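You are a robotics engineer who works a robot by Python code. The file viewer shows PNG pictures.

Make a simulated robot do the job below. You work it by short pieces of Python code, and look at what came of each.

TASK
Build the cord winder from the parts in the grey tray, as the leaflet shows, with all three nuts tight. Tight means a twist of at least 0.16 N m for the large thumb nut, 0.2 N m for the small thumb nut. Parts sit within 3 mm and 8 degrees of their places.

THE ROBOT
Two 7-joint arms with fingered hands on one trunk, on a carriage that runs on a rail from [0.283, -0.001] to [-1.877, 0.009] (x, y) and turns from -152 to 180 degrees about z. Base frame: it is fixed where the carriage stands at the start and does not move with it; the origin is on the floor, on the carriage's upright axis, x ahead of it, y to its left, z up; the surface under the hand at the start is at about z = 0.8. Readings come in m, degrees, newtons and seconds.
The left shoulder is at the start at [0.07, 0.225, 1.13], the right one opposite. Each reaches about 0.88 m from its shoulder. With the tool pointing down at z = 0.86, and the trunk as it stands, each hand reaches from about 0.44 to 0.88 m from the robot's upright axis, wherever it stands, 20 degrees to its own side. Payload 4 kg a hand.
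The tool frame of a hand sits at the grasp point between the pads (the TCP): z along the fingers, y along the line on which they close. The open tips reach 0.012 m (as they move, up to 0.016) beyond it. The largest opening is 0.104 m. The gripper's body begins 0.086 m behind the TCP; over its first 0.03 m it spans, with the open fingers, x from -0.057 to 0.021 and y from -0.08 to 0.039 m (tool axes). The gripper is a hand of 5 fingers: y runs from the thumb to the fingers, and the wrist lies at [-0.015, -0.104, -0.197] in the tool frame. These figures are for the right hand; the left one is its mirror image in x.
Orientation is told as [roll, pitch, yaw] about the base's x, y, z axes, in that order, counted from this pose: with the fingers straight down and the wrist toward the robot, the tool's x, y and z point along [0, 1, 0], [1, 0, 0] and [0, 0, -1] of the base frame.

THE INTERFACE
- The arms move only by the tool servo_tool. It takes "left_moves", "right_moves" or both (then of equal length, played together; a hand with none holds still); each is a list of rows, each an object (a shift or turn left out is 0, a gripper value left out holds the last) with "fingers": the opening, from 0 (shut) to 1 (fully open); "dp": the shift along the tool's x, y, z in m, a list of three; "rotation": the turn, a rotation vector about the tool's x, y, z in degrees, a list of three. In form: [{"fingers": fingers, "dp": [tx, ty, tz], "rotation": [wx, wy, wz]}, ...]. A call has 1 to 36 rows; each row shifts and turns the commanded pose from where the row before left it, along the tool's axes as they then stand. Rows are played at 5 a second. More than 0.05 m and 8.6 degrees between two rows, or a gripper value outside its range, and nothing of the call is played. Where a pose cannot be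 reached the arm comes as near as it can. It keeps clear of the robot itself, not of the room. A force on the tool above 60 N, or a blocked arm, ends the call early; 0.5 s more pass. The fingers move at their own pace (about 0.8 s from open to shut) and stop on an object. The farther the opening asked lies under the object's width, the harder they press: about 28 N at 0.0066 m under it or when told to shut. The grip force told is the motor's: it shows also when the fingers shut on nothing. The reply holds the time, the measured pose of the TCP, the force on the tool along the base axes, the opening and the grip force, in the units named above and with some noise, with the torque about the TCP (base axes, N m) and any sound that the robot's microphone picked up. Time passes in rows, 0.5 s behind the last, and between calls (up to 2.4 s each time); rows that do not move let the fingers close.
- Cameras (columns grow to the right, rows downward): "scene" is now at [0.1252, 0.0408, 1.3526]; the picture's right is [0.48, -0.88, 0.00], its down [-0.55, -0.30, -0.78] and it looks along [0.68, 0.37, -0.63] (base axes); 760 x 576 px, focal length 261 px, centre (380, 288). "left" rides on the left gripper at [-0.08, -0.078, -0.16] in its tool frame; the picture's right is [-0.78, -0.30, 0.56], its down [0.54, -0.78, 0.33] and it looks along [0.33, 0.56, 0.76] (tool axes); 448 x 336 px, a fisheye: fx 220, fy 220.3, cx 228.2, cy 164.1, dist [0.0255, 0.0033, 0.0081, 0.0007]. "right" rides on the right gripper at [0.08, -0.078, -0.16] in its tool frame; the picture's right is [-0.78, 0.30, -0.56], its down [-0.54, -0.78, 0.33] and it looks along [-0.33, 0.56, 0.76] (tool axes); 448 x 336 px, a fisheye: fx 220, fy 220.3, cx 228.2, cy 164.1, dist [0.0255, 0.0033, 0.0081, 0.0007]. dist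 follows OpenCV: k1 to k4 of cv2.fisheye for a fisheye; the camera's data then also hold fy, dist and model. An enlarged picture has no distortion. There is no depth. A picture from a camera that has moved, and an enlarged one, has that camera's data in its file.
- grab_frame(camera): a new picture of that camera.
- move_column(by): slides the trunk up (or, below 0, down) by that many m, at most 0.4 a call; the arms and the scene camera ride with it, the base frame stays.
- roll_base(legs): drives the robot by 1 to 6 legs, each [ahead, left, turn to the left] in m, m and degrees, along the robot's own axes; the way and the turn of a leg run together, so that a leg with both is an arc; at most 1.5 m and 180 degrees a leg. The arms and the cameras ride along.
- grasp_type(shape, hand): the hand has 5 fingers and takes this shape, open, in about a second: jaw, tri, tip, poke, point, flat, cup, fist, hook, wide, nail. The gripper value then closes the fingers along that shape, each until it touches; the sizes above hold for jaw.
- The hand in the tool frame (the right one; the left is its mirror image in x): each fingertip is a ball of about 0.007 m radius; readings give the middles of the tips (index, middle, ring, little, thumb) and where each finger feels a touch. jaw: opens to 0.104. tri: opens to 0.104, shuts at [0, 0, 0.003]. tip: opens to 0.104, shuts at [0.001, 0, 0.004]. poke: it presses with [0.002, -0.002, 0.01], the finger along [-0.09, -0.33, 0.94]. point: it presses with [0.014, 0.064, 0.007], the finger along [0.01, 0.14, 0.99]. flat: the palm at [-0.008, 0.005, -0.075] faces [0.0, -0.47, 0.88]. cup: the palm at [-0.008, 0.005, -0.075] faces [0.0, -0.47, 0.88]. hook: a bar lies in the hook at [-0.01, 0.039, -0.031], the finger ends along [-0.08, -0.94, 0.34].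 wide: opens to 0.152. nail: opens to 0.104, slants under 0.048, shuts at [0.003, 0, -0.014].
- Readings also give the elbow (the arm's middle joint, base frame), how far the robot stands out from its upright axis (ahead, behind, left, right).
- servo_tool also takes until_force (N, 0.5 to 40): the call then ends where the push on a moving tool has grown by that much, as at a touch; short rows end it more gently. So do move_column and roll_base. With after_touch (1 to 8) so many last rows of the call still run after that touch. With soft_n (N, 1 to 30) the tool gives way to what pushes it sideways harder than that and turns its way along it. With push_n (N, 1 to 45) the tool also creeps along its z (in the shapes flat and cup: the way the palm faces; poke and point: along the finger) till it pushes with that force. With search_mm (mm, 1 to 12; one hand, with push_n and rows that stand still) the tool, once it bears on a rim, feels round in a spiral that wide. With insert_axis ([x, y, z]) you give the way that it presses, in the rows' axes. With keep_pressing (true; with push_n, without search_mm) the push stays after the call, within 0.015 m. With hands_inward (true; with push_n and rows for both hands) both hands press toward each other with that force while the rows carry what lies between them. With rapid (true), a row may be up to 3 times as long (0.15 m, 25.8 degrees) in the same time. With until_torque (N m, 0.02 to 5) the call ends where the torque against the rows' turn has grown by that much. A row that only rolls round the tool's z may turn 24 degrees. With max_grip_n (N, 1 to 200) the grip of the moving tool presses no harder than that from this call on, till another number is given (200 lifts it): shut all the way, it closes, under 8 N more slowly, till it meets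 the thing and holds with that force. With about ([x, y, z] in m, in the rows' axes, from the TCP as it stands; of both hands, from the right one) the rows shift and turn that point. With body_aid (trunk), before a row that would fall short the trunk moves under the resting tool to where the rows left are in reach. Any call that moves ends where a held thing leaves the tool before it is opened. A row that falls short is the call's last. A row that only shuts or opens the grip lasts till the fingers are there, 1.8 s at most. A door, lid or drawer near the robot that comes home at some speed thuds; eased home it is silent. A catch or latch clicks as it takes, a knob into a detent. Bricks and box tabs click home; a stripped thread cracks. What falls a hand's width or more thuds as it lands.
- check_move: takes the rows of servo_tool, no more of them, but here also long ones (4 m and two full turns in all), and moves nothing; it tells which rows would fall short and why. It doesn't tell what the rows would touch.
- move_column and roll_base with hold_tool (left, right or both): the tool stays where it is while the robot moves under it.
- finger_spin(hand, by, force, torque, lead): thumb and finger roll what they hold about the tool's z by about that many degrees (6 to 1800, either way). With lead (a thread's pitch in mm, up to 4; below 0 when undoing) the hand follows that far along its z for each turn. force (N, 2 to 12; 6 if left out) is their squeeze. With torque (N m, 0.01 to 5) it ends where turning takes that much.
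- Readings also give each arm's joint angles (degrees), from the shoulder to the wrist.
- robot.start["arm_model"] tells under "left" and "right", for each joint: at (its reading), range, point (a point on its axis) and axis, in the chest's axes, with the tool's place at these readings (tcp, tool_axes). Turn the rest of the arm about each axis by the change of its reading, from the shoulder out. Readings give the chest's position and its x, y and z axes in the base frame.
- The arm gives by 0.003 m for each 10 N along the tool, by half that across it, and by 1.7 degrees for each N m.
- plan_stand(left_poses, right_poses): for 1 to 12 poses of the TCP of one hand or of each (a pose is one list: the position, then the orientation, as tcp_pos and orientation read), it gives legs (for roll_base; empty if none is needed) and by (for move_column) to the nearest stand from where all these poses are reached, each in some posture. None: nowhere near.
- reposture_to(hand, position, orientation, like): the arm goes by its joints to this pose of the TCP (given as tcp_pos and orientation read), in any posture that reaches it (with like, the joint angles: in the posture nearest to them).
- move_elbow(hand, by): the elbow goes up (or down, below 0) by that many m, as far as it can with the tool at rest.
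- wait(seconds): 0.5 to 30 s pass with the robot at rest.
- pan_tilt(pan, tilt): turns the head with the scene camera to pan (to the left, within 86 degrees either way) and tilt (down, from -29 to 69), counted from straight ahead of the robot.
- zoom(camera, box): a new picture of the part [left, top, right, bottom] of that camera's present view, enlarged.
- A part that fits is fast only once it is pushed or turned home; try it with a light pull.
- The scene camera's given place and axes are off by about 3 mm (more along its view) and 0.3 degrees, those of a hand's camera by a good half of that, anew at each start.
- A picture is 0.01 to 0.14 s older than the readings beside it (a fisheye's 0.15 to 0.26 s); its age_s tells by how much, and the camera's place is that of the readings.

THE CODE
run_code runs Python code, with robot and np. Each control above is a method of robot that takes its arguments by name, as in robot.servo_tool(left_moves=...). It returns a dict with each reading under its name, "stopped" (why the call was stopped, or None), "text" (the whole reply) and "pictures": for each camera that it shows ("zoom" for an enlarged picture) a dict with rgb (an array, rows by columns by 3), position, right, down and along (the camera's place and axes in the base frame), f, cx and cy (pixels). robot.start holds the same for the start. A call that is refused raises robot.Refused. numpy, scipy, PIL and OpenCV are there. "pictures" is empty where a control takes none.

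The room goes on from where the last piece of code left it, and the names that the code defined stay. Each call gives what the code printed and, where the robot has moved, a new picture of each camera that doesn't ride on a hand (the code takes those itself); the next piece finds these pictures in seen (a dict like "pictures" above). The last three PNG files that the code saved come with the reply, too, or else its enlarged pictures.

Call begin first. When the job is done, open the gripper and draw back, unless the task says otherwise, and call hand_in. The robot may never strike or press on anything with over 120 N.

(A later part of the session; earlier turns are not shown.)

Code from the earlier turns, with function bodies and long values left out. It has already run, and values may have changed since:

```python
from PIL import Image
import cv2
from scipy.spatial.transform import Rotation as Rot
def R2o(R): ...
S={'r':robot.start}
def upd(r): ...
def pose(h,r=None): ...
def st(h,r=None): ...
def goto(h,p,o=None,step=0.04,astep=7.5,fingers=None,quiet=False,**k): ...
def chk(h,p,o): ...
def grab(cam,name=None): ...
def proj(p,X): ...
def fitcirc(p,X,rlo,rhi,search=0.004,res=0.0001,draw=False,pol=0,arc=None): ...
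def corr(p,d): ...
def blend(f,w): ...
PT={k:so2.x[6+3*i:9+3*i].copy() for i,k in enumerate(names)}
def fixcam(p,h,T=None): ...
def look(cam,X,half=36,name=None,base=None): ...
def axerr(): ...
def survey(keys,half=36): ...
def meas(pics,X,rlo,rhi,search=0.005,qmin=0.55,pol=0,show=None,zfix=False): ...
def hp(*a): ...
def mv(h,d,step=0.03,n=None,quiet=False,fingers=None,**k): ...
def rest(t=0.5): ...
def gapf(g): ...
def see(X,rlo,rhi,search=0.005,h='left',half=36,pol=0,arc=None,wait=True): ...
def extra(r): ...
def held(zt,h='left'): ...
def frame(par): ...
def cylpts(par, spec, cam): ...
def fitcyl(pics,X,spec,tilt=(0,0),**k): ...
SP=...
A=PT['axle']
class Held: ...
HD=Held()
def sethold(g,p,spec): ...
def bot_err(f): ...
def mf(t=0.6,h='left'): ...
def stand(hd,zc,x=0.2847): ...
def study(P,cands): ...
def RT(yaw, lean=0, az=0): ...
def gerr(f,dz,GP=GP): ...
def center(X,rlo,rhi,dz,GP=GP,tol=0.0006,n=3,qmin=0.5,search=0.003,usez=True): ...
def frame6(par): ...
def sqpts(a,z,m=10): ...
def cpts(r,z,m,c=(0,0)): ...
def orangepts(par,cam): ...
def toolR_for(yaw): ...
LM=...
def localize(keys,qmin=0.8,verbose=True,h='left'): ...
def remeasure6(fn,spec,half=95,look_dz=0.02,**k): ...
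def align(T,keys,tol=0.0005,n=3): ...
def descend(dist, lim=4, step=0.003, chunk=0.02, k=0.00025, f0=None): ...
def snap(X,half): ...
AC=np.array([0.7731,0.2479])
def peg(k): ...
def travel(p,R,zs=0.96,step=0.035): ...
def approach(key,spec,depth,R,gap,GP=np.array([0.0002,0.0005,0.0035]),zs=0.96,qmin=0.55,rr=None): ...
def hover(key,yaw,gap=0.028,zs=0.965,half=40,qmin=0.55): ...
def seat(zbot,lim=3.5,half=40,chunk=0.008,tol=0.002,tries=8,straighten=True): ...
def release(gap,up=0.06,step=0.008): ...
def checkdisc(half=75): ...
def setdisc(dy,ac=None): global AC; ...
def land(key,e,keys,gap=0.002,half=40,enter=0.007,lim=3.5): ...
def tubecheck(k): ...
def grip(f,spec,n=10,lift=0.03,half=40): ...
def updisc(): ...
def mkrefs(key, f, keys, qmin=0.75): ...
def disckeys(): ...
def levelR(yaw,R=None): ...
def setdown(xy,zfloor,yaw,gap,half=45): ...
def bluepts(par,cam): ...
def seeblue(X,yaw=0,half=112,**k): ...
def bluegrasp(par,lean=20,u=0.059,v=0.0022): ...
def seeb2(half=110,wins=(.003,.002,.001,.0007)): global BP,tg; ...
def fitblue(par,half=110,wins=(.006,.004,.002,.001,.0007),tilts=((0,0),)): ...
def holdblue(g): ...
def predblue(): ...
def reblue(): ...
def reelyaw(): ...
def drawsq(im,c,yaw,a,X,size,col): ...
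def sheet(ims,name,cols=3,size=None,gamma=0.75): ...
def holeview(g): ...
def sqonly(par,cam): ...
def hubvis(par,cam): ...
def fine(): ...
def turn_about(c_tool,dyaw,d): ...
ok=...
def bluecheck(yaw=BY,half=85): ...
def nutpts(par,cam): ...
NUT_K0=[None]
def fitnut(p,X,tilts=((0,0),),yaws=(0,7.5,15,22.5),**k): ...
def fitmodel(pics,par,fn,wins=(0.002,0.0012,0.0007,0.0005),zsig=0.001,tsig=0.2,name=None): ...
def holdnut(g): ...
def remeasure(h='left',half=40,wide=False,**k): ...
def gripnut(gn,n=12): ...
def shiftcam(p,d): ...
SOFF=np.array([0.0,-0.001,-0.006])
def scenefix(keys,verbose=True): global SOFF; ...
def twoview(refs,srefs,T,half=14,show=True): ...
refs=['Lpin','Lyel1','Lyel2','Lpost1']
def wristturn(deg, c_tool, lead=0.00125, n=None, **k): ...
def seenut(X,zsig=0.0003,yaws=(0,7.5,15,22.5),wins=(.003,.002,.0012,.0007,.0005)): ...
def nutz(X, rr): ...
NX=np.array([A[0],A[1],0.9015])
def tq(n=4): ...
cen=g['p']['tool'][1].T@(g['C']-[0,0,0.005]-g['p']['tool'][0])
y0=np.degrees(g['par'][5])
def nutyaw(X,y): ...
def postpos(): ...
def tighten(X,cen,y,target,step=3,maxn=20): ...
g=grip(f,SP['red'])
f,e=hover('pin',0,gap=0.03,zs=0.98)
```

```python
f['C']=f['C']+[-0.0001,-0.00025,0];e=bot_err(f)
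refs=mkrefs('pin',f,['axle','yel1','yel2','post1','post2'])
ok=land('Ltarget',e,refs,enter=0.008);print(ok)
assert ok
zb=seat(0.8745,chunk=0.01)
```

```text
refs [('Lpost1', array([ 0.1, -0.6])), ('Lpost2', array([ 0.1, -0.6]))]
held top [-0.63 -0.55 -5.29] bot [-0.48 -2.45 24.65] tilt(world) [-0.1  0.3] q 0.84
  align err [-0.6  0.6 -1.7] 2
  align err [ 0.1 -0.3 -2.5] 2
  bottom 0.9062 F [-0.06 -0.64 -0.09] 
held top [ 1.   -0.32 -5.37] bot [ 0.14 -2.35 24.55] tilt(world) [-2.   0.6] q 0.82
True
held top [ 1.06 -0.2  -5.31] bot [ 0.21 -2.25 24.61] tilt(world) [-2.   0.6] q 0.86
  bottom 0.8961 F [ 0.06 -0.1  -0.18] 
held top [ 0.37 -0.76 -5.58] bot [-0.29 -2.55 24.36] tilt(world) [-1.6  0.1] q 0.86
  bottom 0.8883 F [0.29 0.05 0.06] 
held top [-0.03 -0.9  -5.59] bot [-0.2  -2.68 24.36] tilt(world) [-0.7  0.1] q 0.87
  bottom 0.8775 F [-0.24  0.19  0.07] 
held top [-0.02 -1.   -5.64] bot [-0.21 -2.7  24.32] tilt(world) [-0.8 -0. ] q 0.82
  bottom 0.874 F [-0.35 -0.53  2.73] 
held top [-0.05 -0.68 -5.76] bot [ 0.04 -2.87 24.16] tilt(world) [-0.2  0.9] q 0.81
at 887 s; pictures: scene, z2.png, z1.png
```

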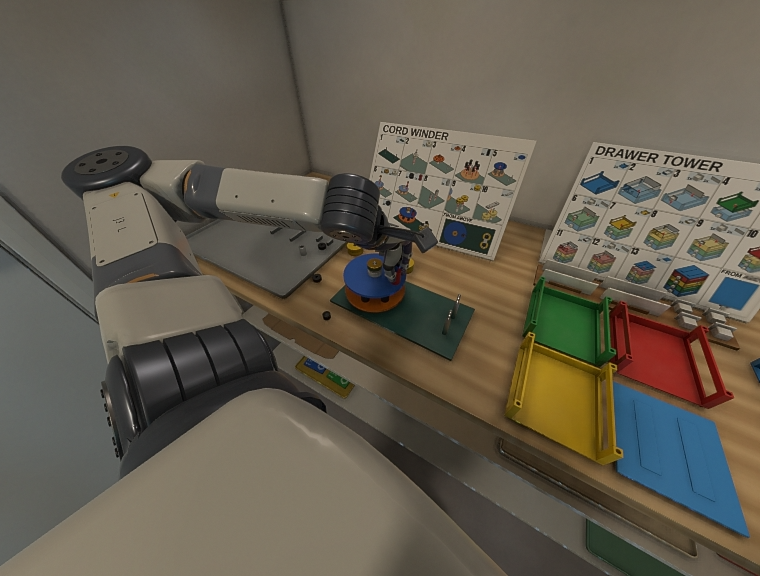

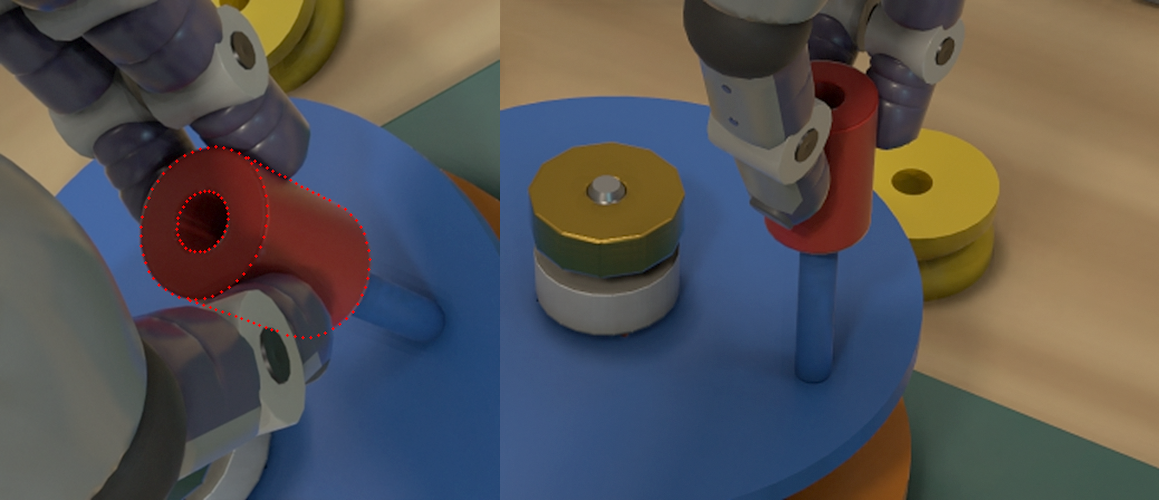

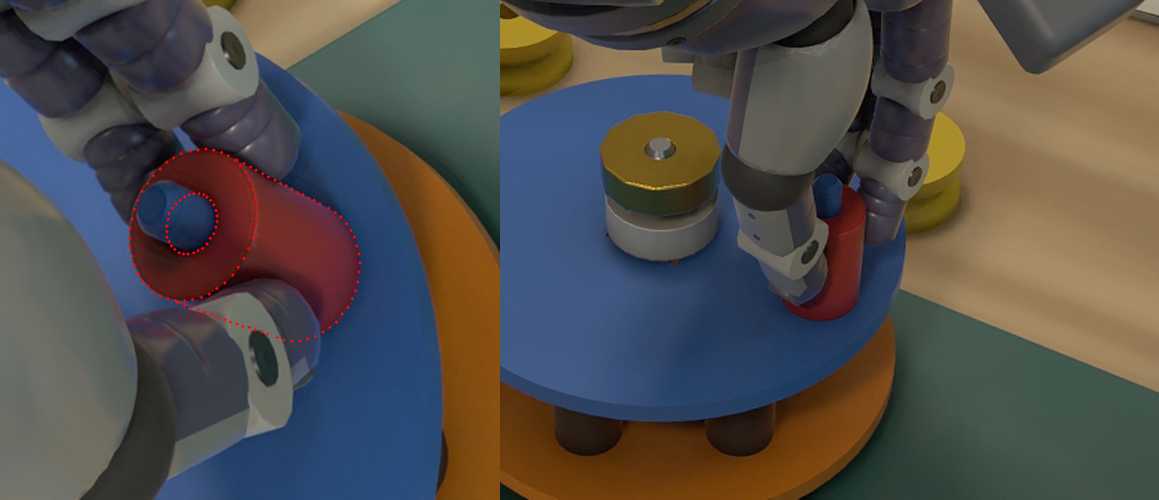

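```python
release(0.036,up=0.075)
rest();g=bluecheck()
VC=[];Xc=np.array([0.6617,0.3093,0.812])
for p_,R_ in [([0.72,0.36,0.90],RT(20)),([0.675,0.33,0.87],RT(45)),([0.665,0.33,0.87],RT(30,25,30))]:
    print(chk('left',p_,R2o(R_))['text'][:150])
    travel(p_,R_,zs=0.97 if not VC else 0.87);rest();VC.append(look('left',Xc,half=24))
sc=look('scene',Xc,10)
sheet(VC+[sc],'z1.png',cols=4,size=440,gamma=0.55)
```

```text
opened 0.0371 None
 blue [0.7736 0.2481 0.8731] [  1.5  -1.1 -11.7] 0.46
every row is in reach
left fingertips at the last pose, as now bent (base frame): [[0.744, 0.361, 0.896], [0.738, 0.377, 0.896], [0.703, 0.381, 0.956]
 travel [0.7189, 0.3602, 0.9006] [-0.1, -0.5, 19.7] [-35.3, 59.2, 63.0, 142.3, 58.2, -102.5, 50.2] elbow [0.4086, 0.5097, 0.9195]
left hand would fall short: row 1, 2, 3 (row 1: joint 4 at its end (1 is at the shoulder); short by 0.013 m and 5.0 degrees; the last pose is in reach
 travel [0.7135, 0.3551, 0.8964] [-0.1, -0.5, 23.2] [-35.5, 59.4, 61.8, 144.0, 56.3, -104.3, 54.8] elbow [0.4089, 0.5103, 0.9192]
left hand would fall short: row 1, 2, 3, 4 (row 1: joint 4 at its end (1 is at the shoulder); short by 0.015 m and 6.0 degrees; the last pose is in re
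 travel [0.7146, 0.3566, 0.8962] [-0.1, -0.5, 23.2] [-35.6, 59.3, 61.7, 144.0, 56.2, -104.1, 54.8] elbow [0.4089, 0.5103, 0.9192]
at 901 s; pictures: scene, z1.png
```

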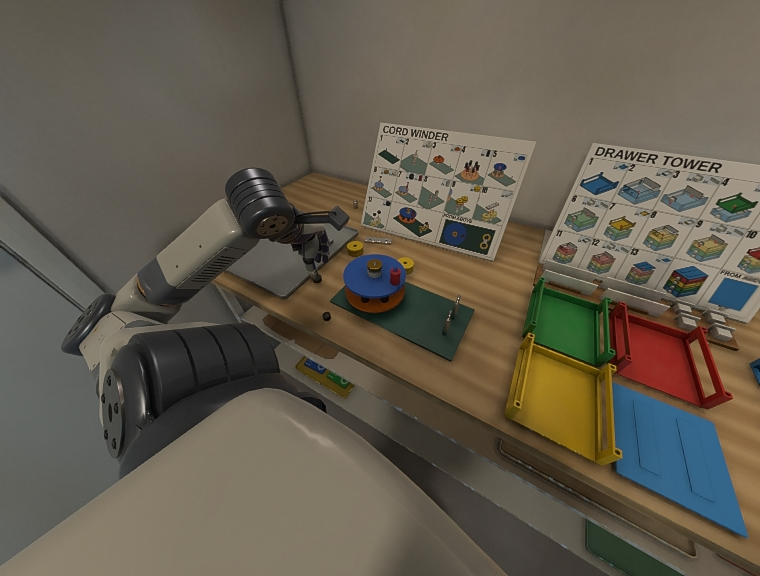

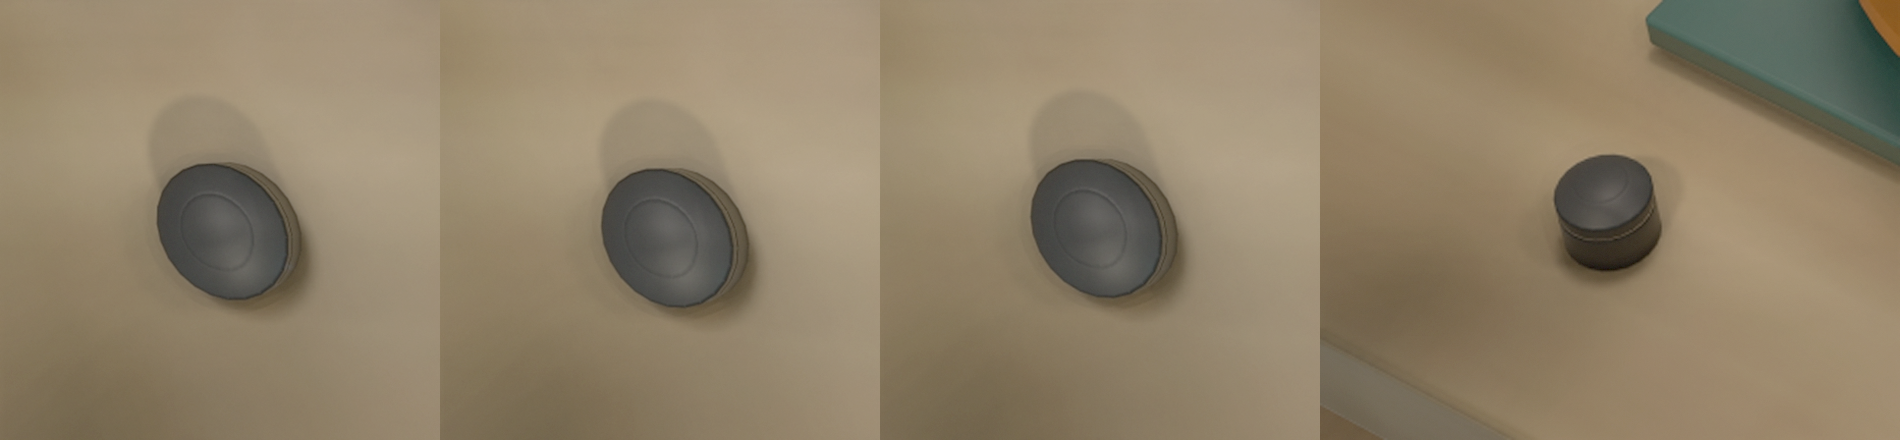

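```python
_travel=travel
def travel(p,R,zs=0.96,step=0.035):
    _travel(p,R,zs,step);assert np.linalg.norm(pose('left')[0]-p)<0.007,'fell short'
goto('left',[0.74,0.38,0.97],RT(15))
r=upd(robot.roll_base(legs=[[0,0,15.7],[-0.08,0,0]],hold_tool='left'));print(r['robot x, y, heading'],st('left'),r['left_joint angles'],st('right'))
upd(robot.pan_tilt(pan=22,tilt=42))
VC=VC[:1]
for p_,R_ in [([0.665,0.315,0.87],RT(10)),([0.665,0.315,0.86],RT(0,25,45))]:
    print(chk('left',p_,R2o(R_))['text'][:100])
    travel(p_,R_,zs=0.96 if len(VC)==1 else 0.86);rest();VC.append(look('left',Xc,half=24))
X1,fs=meas(VC,[0.6617,0.3093,0.8135],.0085,.0092,show='cap rim',search=0.003)
X2,fs=meas(VC,[0.6617,0.3093,0.816],.004,.0052,show='cap top',search=0.003,qmin=0.4)
best=None
for h in (.011,.012,.013,.014,.015):
    g=fitcyl(VC[1:],X1,(.009,0,h),zsig=0.002,tsig=0.005);print(h,g['C'].round(4),round(g['q'],2))
    if best is None or g['q']>best['q']: best=g
sheet(best['ims'],'z1.png',size=500,gamma=0.55)
```

```text
left t=901.9 p=[0.7385, 0.3809, 0.9713] o=[0.1, 0.3, 15.1] F=[-1.1, 0.3, 0.1] T=[-0.01, 0.0, 0.01] gap=0.0369 ff=0.0 stop=None
[0.202, -0.005, -0.1] left t=906.7 p=[0.7393, 0.3822, 0.971] o=[0.2, 0.6, 15.0] F=[-0.1, 0.2, -0.1] T=[-0.02, 0.01, 0.04] gap=0.0369 ff=0.0 stop=None [-42.5, 109.0, 54.5, 110.9, 77.5, -72.0, 54.5] right t=906.7 p=[0.7201, -0.1197, 1.067] o=[0.0, 0.2, 0.2] F=[0.4, 0.0, -0.7] T=[0.01, 0.01, 0.0] gap=0.1035 ff=0.1 stop=None
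every row is in reach
left fingertips at the last pose, as now bent (base frame): [[0.691, 0.311, 0.
 travel [0.6629, 0.3152, 0.8708] [-0.3, -0.3, 9.7] [-48.2, 102.4, 47.9, 133.5, 60.2, -68.1, 71.1] elbow [0.3459, 0.5544, 1.1023]
every row is in reach
left fingertips at the last pose, as now bent (base frame): [[0.691, 0.307, 0.
 travel [0.6657, 0.3132, 0.8602] [18.3, -17.2, -2.8] [-48.5, 107.9, 34.5, 143.9, 24.5, -73.0, 80.4] elbow [0.3694, 0.5433, 1.1155]
cap rim [0.6617 0.3091 0.8105] r [8.99 8.99 9.03] q [0.99 0.81 0.92] err [0.6 0.2 0.6]
cap top [0.6616 0.3089 0.8142] r [4.95 5.04] q [0.81 0.35 0.53] err [0.5 0.5]
0.011 [0.6618 0.3091 0.8104] 0.7
0.012 [0.662  0.3094 0.8101] 0.67
0.013 [0.6623 0.3097 0.8099] 0.64
0.014 [0.6624 0.3096 0.8098] 0.6
0.015 [0.6624 0.3095 0.8097] 0.59
at 913 s; pictures: scene, z1.png
```

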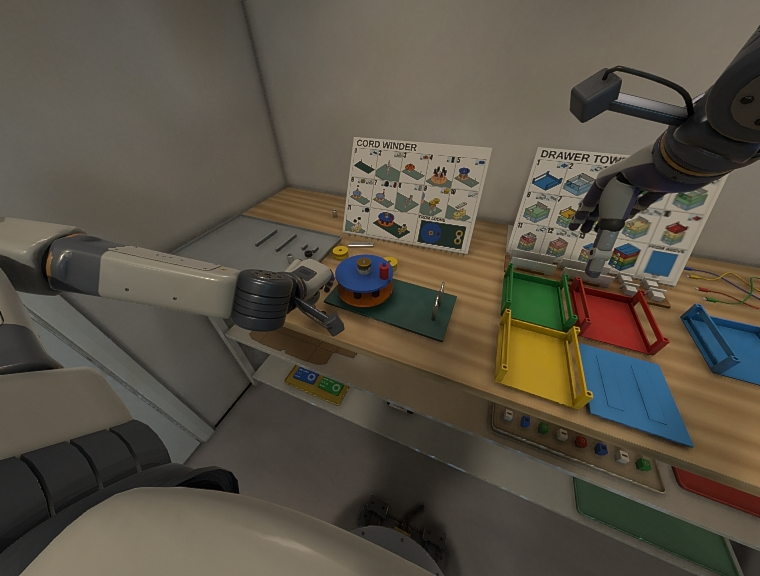

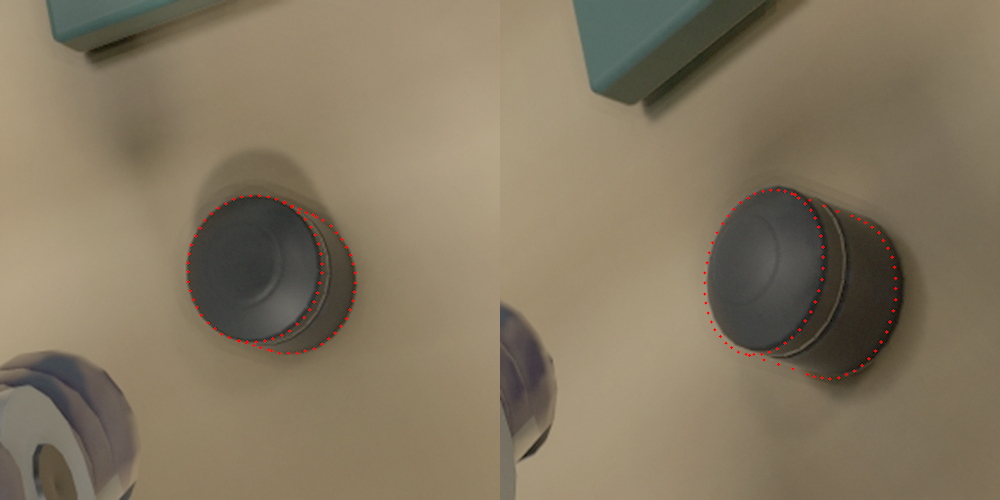

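```python
rest(); print(st('left'),S['r']['left_shape'],S['r']['robot x, y, heading'])
ims=[]
for p in VC[1:]:
    best=None
    for h in (.010,.011,.012,.013,.014):
        f=fitcirc(p,[0.6617,0.3091,0.8013+h],.0086,.0092,search=0.003)
        g=fitcyl([p],f['C'],(.009,0,h),zsig=0.0003,tsig=0.003);print(h,round(f['r']*1000,2),g['C'].round(4),round(g['q'],2))
        if best is None or g['q']>best['q']: best=g
    ims+=best['ims']
sheet(ims,'z1.png',size=500,gamma=0.55)
```

```text
left t=913.3 p=[0.6659, 0.3133, 0.8601] o=[18.3, -17.3, -2.9] F=[-0.6, 0.5, 0.0] T=[-0.01, 0.03, 0.0] gap=0.0369 ff=0.1 stop=None tri [0.2018, -0.005, -0.1]
0.01 8.97 [0.6615 0.3088 0.8113] 0.71
0.011 8.92 [0.6613 0.3085 0.8122] 0.93
0.012 8.89 [0.6613 0.3084 0.8132] 0.7
0.013 8.84 [0.6612 0.3083 0.8142] 0.62
0.014 8.8 [0.661  0.3079 0.8153] 0.42
0.01 9.0 [0.6604 0.3069 0.8113] 0.61
0.011 8.94 [0.6605 0.3071 0.8122] 0.94
0.012 8.88 [0.6604 0.307  0.8132] 0.63
0.013 8.51 [0.6589 0.3057 0.8142] 0.7
0.014 9.25 [0.6588 0.3056 0.8153] 0.57
at 913 s; pictures: scene, z1.png
```

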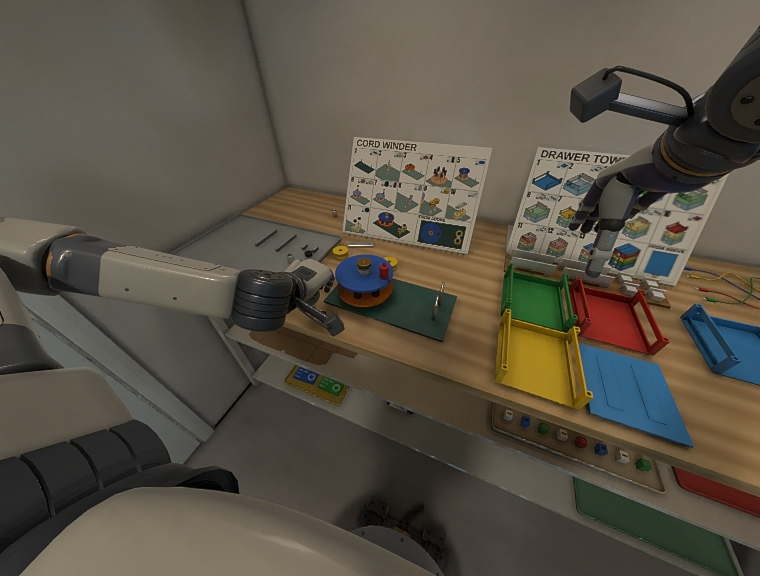

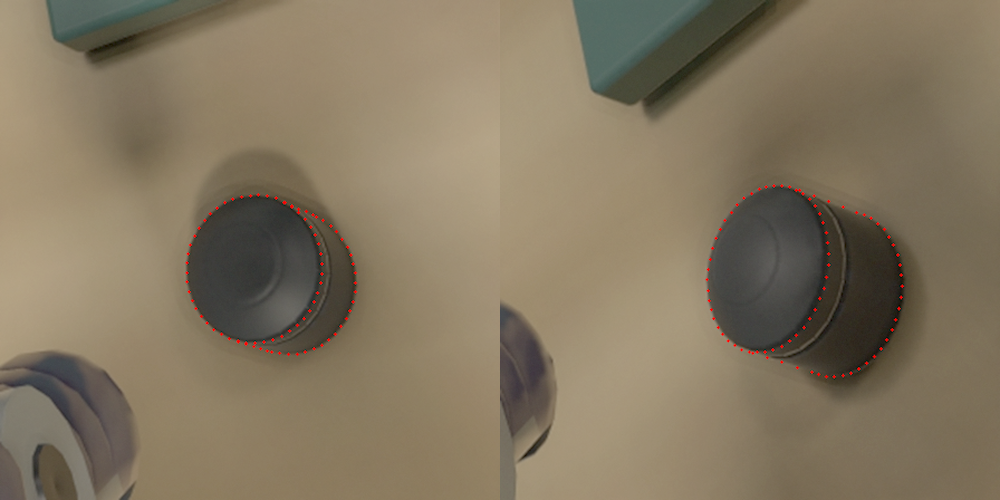

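```python
SP['cap']=(.009,0,.011);PT['cap']=np.array([0.6615,0.3087,0.8118]);HD.nut=False
goto('left',[0.665,0.312,0.87],RT(10))
f=approach('cap',SP['cap'],0.0005,RT(10),0.031,zs=0.86)
def touchdown(maxd=0.007):
    r=mv('left',[0,0,-maxd],step=0.001,until_force=2.5);F=mf();print(' touchdown',F)
    assert r['stopped'] or F[2]>0.8
    mv('left',[0,0,0.0005+max(0,F[2])*0.0003],quiet=True)
touchdown()
f=center(PT['cap'],.0087,.0093,-0.002,qmin=0.4,tol=0.0007);print(f['rel'])
g=grip(f,SP['cap'],n=10)
```

```text
left t=914.6 p=[0.6659, 0.3127, 0.8693] o=[-0.2, 0.2, 9.9] F=[0.1, -0.1, 0.1] T=[0.0, -0.03, 0.02] gap=0.0369 ff=0.1 stop=None
 travel [0.6601, 0.3088, 0.8605] [0.1, 0.1, 10.1] [-41.7, 105.9, 38.2, 134.3, 59.0, -65.4, 75.6] elbow [0.3551, 0.5482, 1.1212]
 seen [0.6621 0.3085 0.8118] [  1.7  -0.9 -46.7] 0.78
 seen [  0.3  -0.3 -13.7] 0.97
  err [-0.7 -0.8 -0.1] q 1.0
  err [-0.1  0.5 -0.4] q 0.99
left t=922.9 p=[0.6609, 0.3068, 0.8123] o=[0.0, 0.1, 10.1] F=[0.5, 0.1, 0.9] T=[0.01, -0.01, 0.02] gap=0.0287 ff=0.1 stop=stopped in row 7 (left hand): the force on the tool changed by as much as was asked; the commanded pose now lies on the row's line, as far along as the tool got
 touchdown [ 0.36 -0.12  0.65]
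  err [0.5 0.4 1.3] q 1.0
[0.00058372 0.00055562 0.00023029]
 grip 0.0091 7.4 [[-0.0062, 0.0063, 0.0027], [0.0062, 0.0078, 0.0033], None, None, [0.0006, -0.0077, 0.002]]
 lifted 0.0082 10.0 [[-0.006, 0.007, 0.0029], [0.0054, 0.0082, 0.0027], None, None, [-0.0007, -0.0079, 0.0027]]
held top [ 0.37 -0.31 -0.62] bot [ 0.99 -0.19 10.37] tilt(world) [3.2 0. ] q 0.79
at 928 s; pictures: scene, z1.png, z0.png
```

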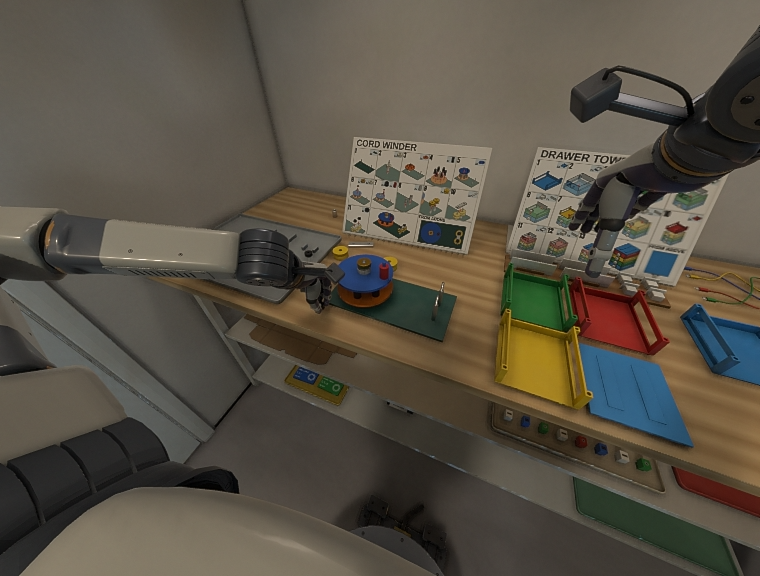

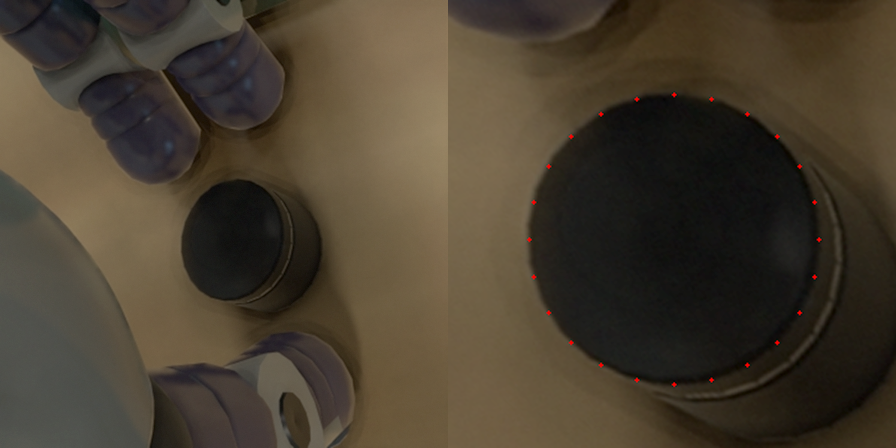

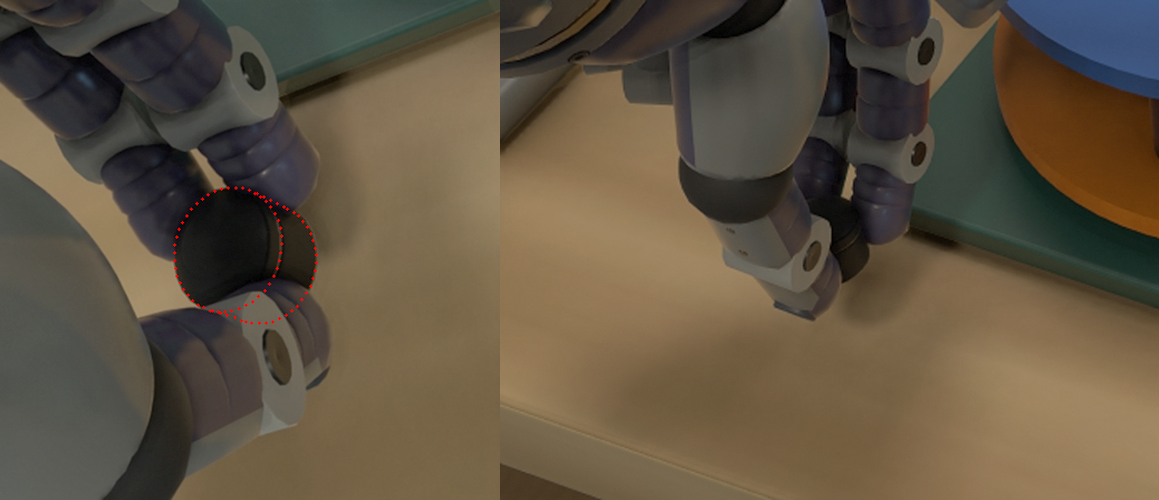

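```python
def cappts(par,cam):
    P,T=cylpts(par,(.009,0,.011),cam);R=frame(par);v=R.T@(cam-par[:3]);az=np.arctan2(v[1],v[0]);th=az+np.linspace(-1.1,1.1,16)
    Pg=np.c_[.009*np.cos(th),.009*np.sin(th),np.full(16,-.0028)]@R.T+par[:3];Tg=np.c_[-np.sin(th),np.cos(th),0*th]@R.T
    return np.vstack([P,Pg]),np.vstack([T,Tg])
def tv(fn,H,refs,srefs,T,half=14,multi=False,nut=False,hh=32):
    rest()
    if refs: tp,tR,obs=localize(refs,verbose=False)
    ph=look('left',held(0.005),half=hh)
    if refs: ph=shiftcam(ph,tp-ph['tool'][0]);ph['tool']=(tp,tR)
    tp,tR=ph['tool'];c=tp+tR@HD.top
    if srefs: scenefix(srefs,verbose=False)
    ps=shiftcam(look('scene',c-[0,0,0.008],half=half),SOFF);ax=tR@HD.ax;par=np.r_[c,-ax[1],ax[0]]
    if nut: Rn=tR@HD.R;par=np.r_[par,np.arctan2(Rn[1,0],Rn[0,0])];NUT_K0[0]=None
    g=None
    for dt in (((0,0),(6,0),(-6,0),(0,6),(0,-6),(6,6),(-6,6),(6,-6),(-6,-6)) if multi else ((0,0),)):
        q=par.copy();q[3:5]+=np.radians(dt);q[:2]+=np.radians([dt[1],-dt[0]])*H/2
        k=fitmodel([ph,ps],q,fn,zsig=0.002,wins=(.0015,.001,.0007,.0004))
        if g is None or k['q']>g['q']+.005: g=k
    g['p']=ph;HD.top=tR.T@(g['C']-tp);HD.ax=tR.T@g['axis'];HD.bot=HD.top-HD.ax*H
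    if nut: HD.R=tR.T@frame6(g['par'])
    e=T-(tp+tR@HD.bot);print('  top',(HD.top*1000).round(1),'tilt',g['tilt'].round(1),'q',round(g['q'],2),'err',(e*1000).round(1))
    sheet(g['ims'],'z1.png',size=560,gamma=0.55);return g,e
travel(PT['pin']+[0,0,0.045],RT(-45),zs=0.965)
rest();f=see(PT['pin'],.0018,.0023,search=0.004);print(f['C'],f['q'])
refs=mkrefs('pin',f,['axle','yel1','yel2','post1','post2'])
PT['redtop']=np.r_[f['C'][:2],0.9045];LM['redtop']=(.0106,.0111)
srefs=['axle','yel1','yel2','post1','post2']
scenefix(srefs)
g,e=tv(cappts,.011,refs,srefs,PT['Ltarget'],multi=True)
sheet([f['p'],f['im']],'z2.png',size=400)
```

```text
travel [0.7733, 0.1958, 0.9592] [0.1, 0.1, -45.0] [-53.1, 128.9, 58.3, 100.4, 113.9, -48.1, -4.1] elbow [0.4587, 0.4773, 1.181]
[0.7718202  0.19622172 0.916     ] 0.5138888888888888
 refs [('Laxle', array([ 0.6, -0.1])), ('Lyel1', array([ 1.2, -0.3])), ('Lpost1', array([0.2, 0.1])), ('Lpost2', array([0.2, 0.4]))]
    axle [-0.9 -0.9] 0.92
    yel1 [-1.2 -2.1] 0.92
    yel2 [-0.1 -1.1] 0.67
    post1 [-4.1 -1.6] 0.44
    post2 [-0.1 -0.2] 0.76
  scene offset [-1.2 -1.5 -5.1] res [ 0.2 -0.4  0.1  0.1  0.2  0.3 -0.3  0.3 -0.2 -0.1 -0.1 -0.1]
  scene offset [-1.6 -1.6 -4.8] res [ 0.2 -0.4  0.   0.1  0.1  0.3 -0.3  0.2 -0.2 -0.1 -0.  -0.1]
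  top [ 0.9  0.3 -0.8] tilt [8.6 1.4] q 0.7 err [ -2.2  -1.3 -34.1]
at 934 s; pictures: scene, z1.png, z2.png
```

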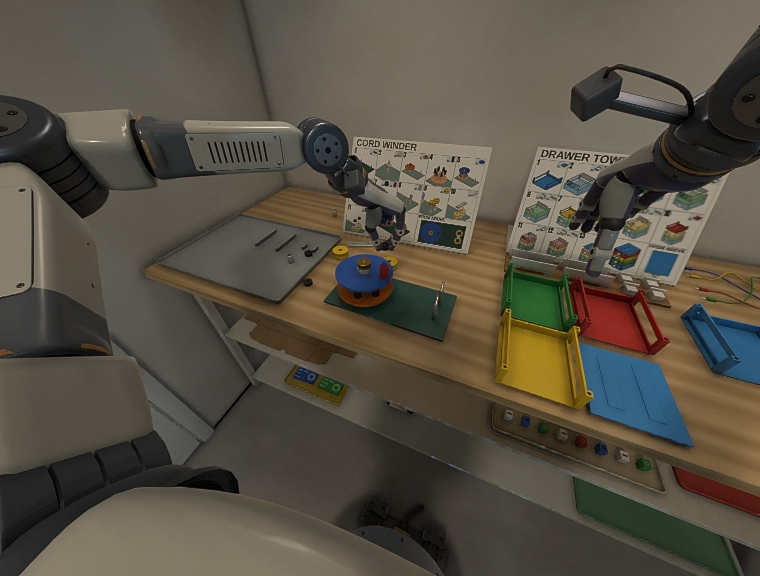

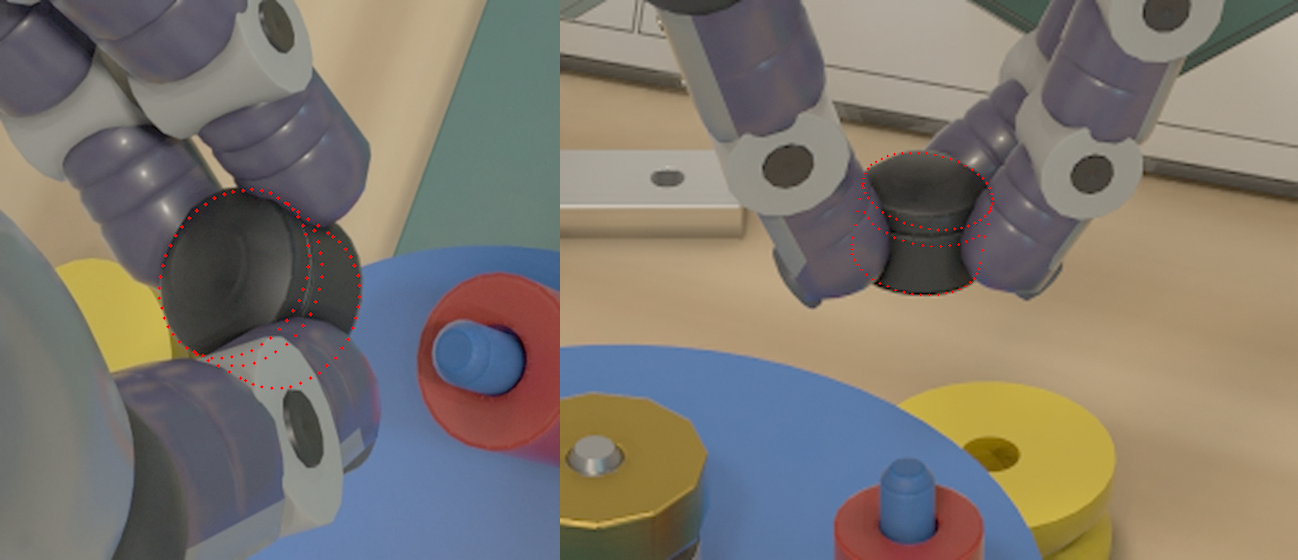

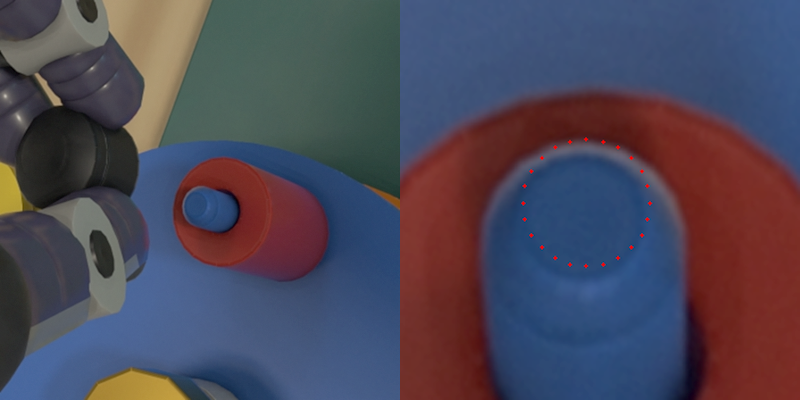

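```python
CP=dict(h=.011,g=.0027,d=.003,rd=.0049,r=.00895)
def cappts(par,cam):
    R=frame(par);v=R.T@(cam-par[:3]);az=CAPAZ.get(tuple(np.round(cam,3)),None)
    az=np.arctan2(v[1],v[0]);steep=CAPSTEEP[tuple(np.round(cam,3))];L=[]
    def arc(r,z,a0,a1,m):
        th=az+np.linspace(a0,a1,m);L.append((np.c_[r*np.cos(th),r*np.sin(th),np.full(m,z)],np.c_[-np.sin(th),np.cos(th),0*th]))
    r=CP['r'];arc(r,0,-1.4,1.4,22);arc(r,-CP['g'],-1.2,1.2,18);arc(r,-CP['h'],-1.4,1.4,22)
    if steep: arc(r,0,1.6,2*np.pi-1.6,24);arc(CP['rd'],CP['d'],-1.3,1.3,10)
    else: arc(r,0,1.5,2.0,4);arc(r,0,-2.0,-1.5,4);arc(CP['rd'],CP['d'],np.pi-.9,np.pi+.9,10)
    return np.vstack([l[0] for l in L])@R.T+par[:3],np.vstack([l[1] for l in L])@R.T
CAPAZ={}
class _Steep(dict):
    def __missing__(self,k): return k[2]<1.2   # hand camera looks steeply, the head camera flatly
CAPSTEEP=_Steep()
for d in (.002,.003,.004):
  for gg in (.0023,.0028):
    CP.update(d=d,g=gg);print(d,gg,[round(fitmodel([p],np.r_[x,0,0],cappts,zsig=0.0003,tsig=0.003)['q'],2) for p,x in ((VC[1],[0.6613,0.3085,0.8122]),(VC[2],[0.6605,0.3071,0.8122]))])
CP.update(d=.003,g=.0027)
tp,tR=g['p']['tool'];ph=g['p'];ps=shiftcam(look('scene',g['C']-[0,0,0.008],half=14),SOFF);out=[]
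for tx in (-5,0,5,10):
  for ty in (0,6,12,18):
    ax=Rot.from_rotvec(np.radians([tx,ty,0])).as_matrix()[:,2];bot=tp+tR@HD.bot
    k=fitmodel([ph,ps],np.r_[bot+ax*.011,np.radians([tx,ty])],cappts,zsig=0.002,wins=(.001,.0007,.0004));out.append(k)
out.sort(key=lambda k:-k['q'])
for k in out[:5]: print(k['tilt'].round(1),round(k['q'],2),(tR.T@(k['C']-tp)*1000).round(1))
sheet(out[0]['ims'],'z1.png',size=600,gamma=0.5)
```

```text
0.002 0.0023 [0.91, 0.96]
0.002 0.0028 [0.86, 0.89]
0.003 0.0023 [0.9, 0.98]
0.003 0.0028 [0.91, 0.93]
0.004 0.0023 [0.86, 0.98]
0.004 0.0028 [0.85, 0.92]
[10.7  4.1] 0.69 [ 0.7  0.7 -1. ]
[4.2 9.6] 0.69 [ 1.5  1.1 -0.9]
[1.  8.1] 0.68 [ 1.7  1.  -0.6]
[4.  9.9] 0.68 [ 1.5  1.1 -1. ]
[3.8 7.8] 0.68 [ 1.5  1.  -0.8]
at 934 s; pictures: z1.png
```

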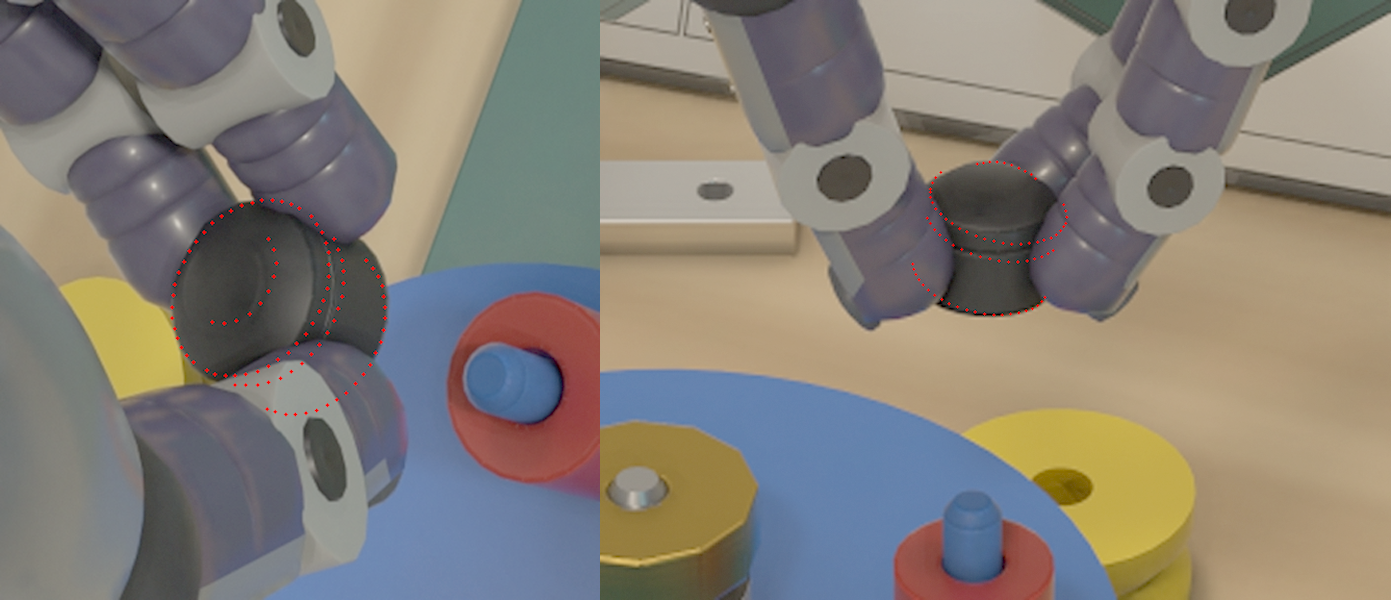

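```python
import inspect, os
p0,R=pose('left');print(st('left'))
ph=look('left',p0,half=32);psn=look('scene',p0+[0,0,-0.012],half=16)
sheet([ph,psn],'z1.png',size=800,gamma=0.55)
grab('scene','z0.png');grab('left','z2.png')
print(os.listdir('.'))
```

```text
left t=934.4 p=[0.773, 0.1958, 0.9595] o=[0.2, 0.1, -45.0] F=[-0.9, 0.0, 0.0] T=[0.0, -0.01, 0.0] gap=0.0084 ff=10.0 stop=None
['now.json', '.link', 'r.png', '.new', '.mark', 'z_tri.png', 'z0.png', '.shown', 'z3.png', 'z1.png', 'l.png', 'z_nail.png', 'printed.txt', 'pics', 'z2.png', 'z_tip.png']
at 934 s; pictures: z1.png, z0.png, z2.png
```

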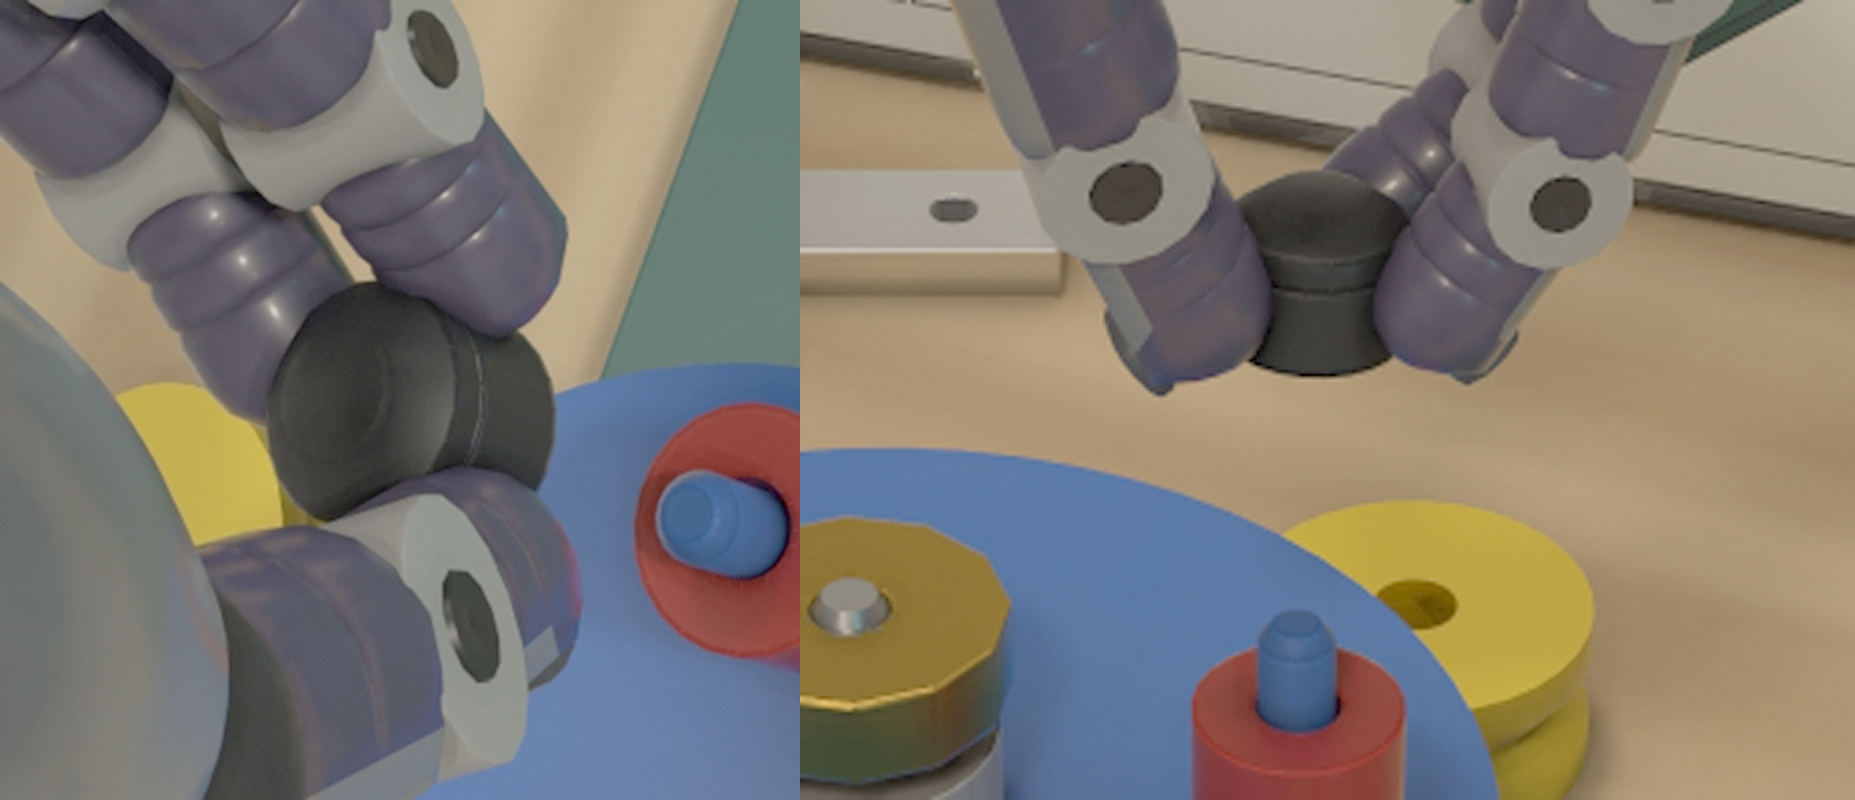

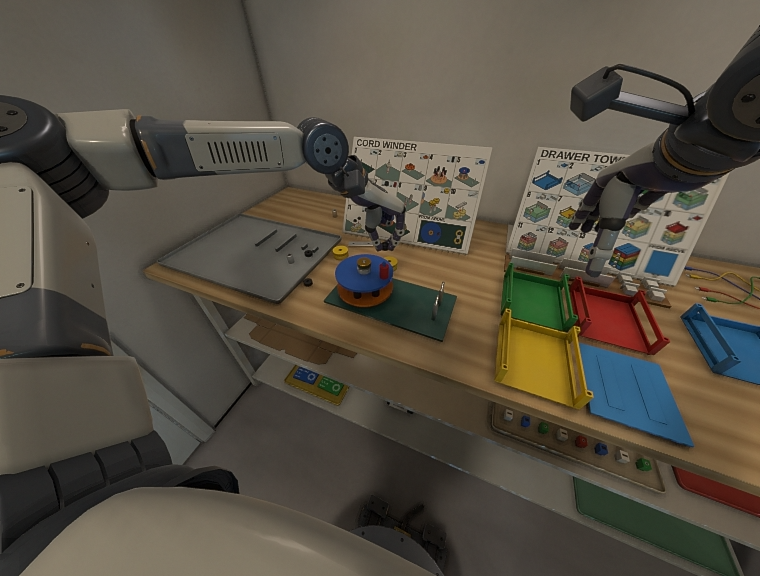

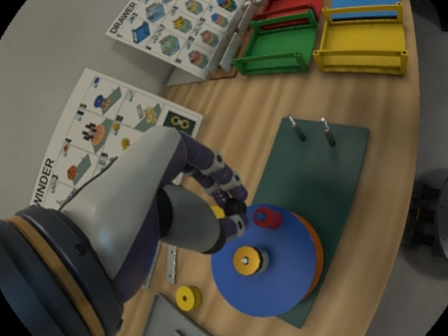

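```python
print(np.asarray(ph['rgb']).shape,np.asarray(psn['rgb']).shape)
def crop(p,X,w,n=800,gamma=0.45):
    u,v=proj(p,X)[0];sc=p['f']/((X-p['position'])@p['along']);hw=w*sc/2
    g=(np.arange(n)-(n-1)/2)*2*hw/n;a,b=np.meshgrid(g,g)
    im=cv2.remap(np.asarray(p['rgb']),(u+a).astype(np.float32),(v+b).astype(np.float32),cv2.INTER_CUBIC)
    im=(255*np.clip(im/255.,0,1)**gamma).astype(np.uint8)
    return im,(lambda x,y:(u+(x-(n-1)/2)*2*hw/n,v+(y-(n-1)/2)*2*hw/n)),(lambda uv:(np.asarray(uv)-[u,v])*n/2/hw+(n-1)/2)
scenefix(srefs)
pss=shiftcam(psn,SOFF);c0=p0+[0,0,-0.004]
i1,m1,n1=crop(ph,c0,0.03);i2,m2,n2=crop(pss,c0,0.03)
Image.fromarray(np.hstack([i1,i2])).save('z1.png')
```

```text
(448, 448, 3) (576, 760, 3)
    axle [-0.4  0.4] 0.9
    yel1 [-0.5 -0.4] 0.86
    yel2 [ 0.5 -0.1] 0.74
    post1 [-4.1 -1.4] 0.39
    post2 [0.1 0. ] 0.76
  scene offset [-1.7 -1.6 -4.7] res [ 0.3 -0.4  0.   0.1  0.1  0.2 -0.3  0.2 -0.2 -0.1 -0.  -0.1]
at 934 s; pictures: z1.png
```

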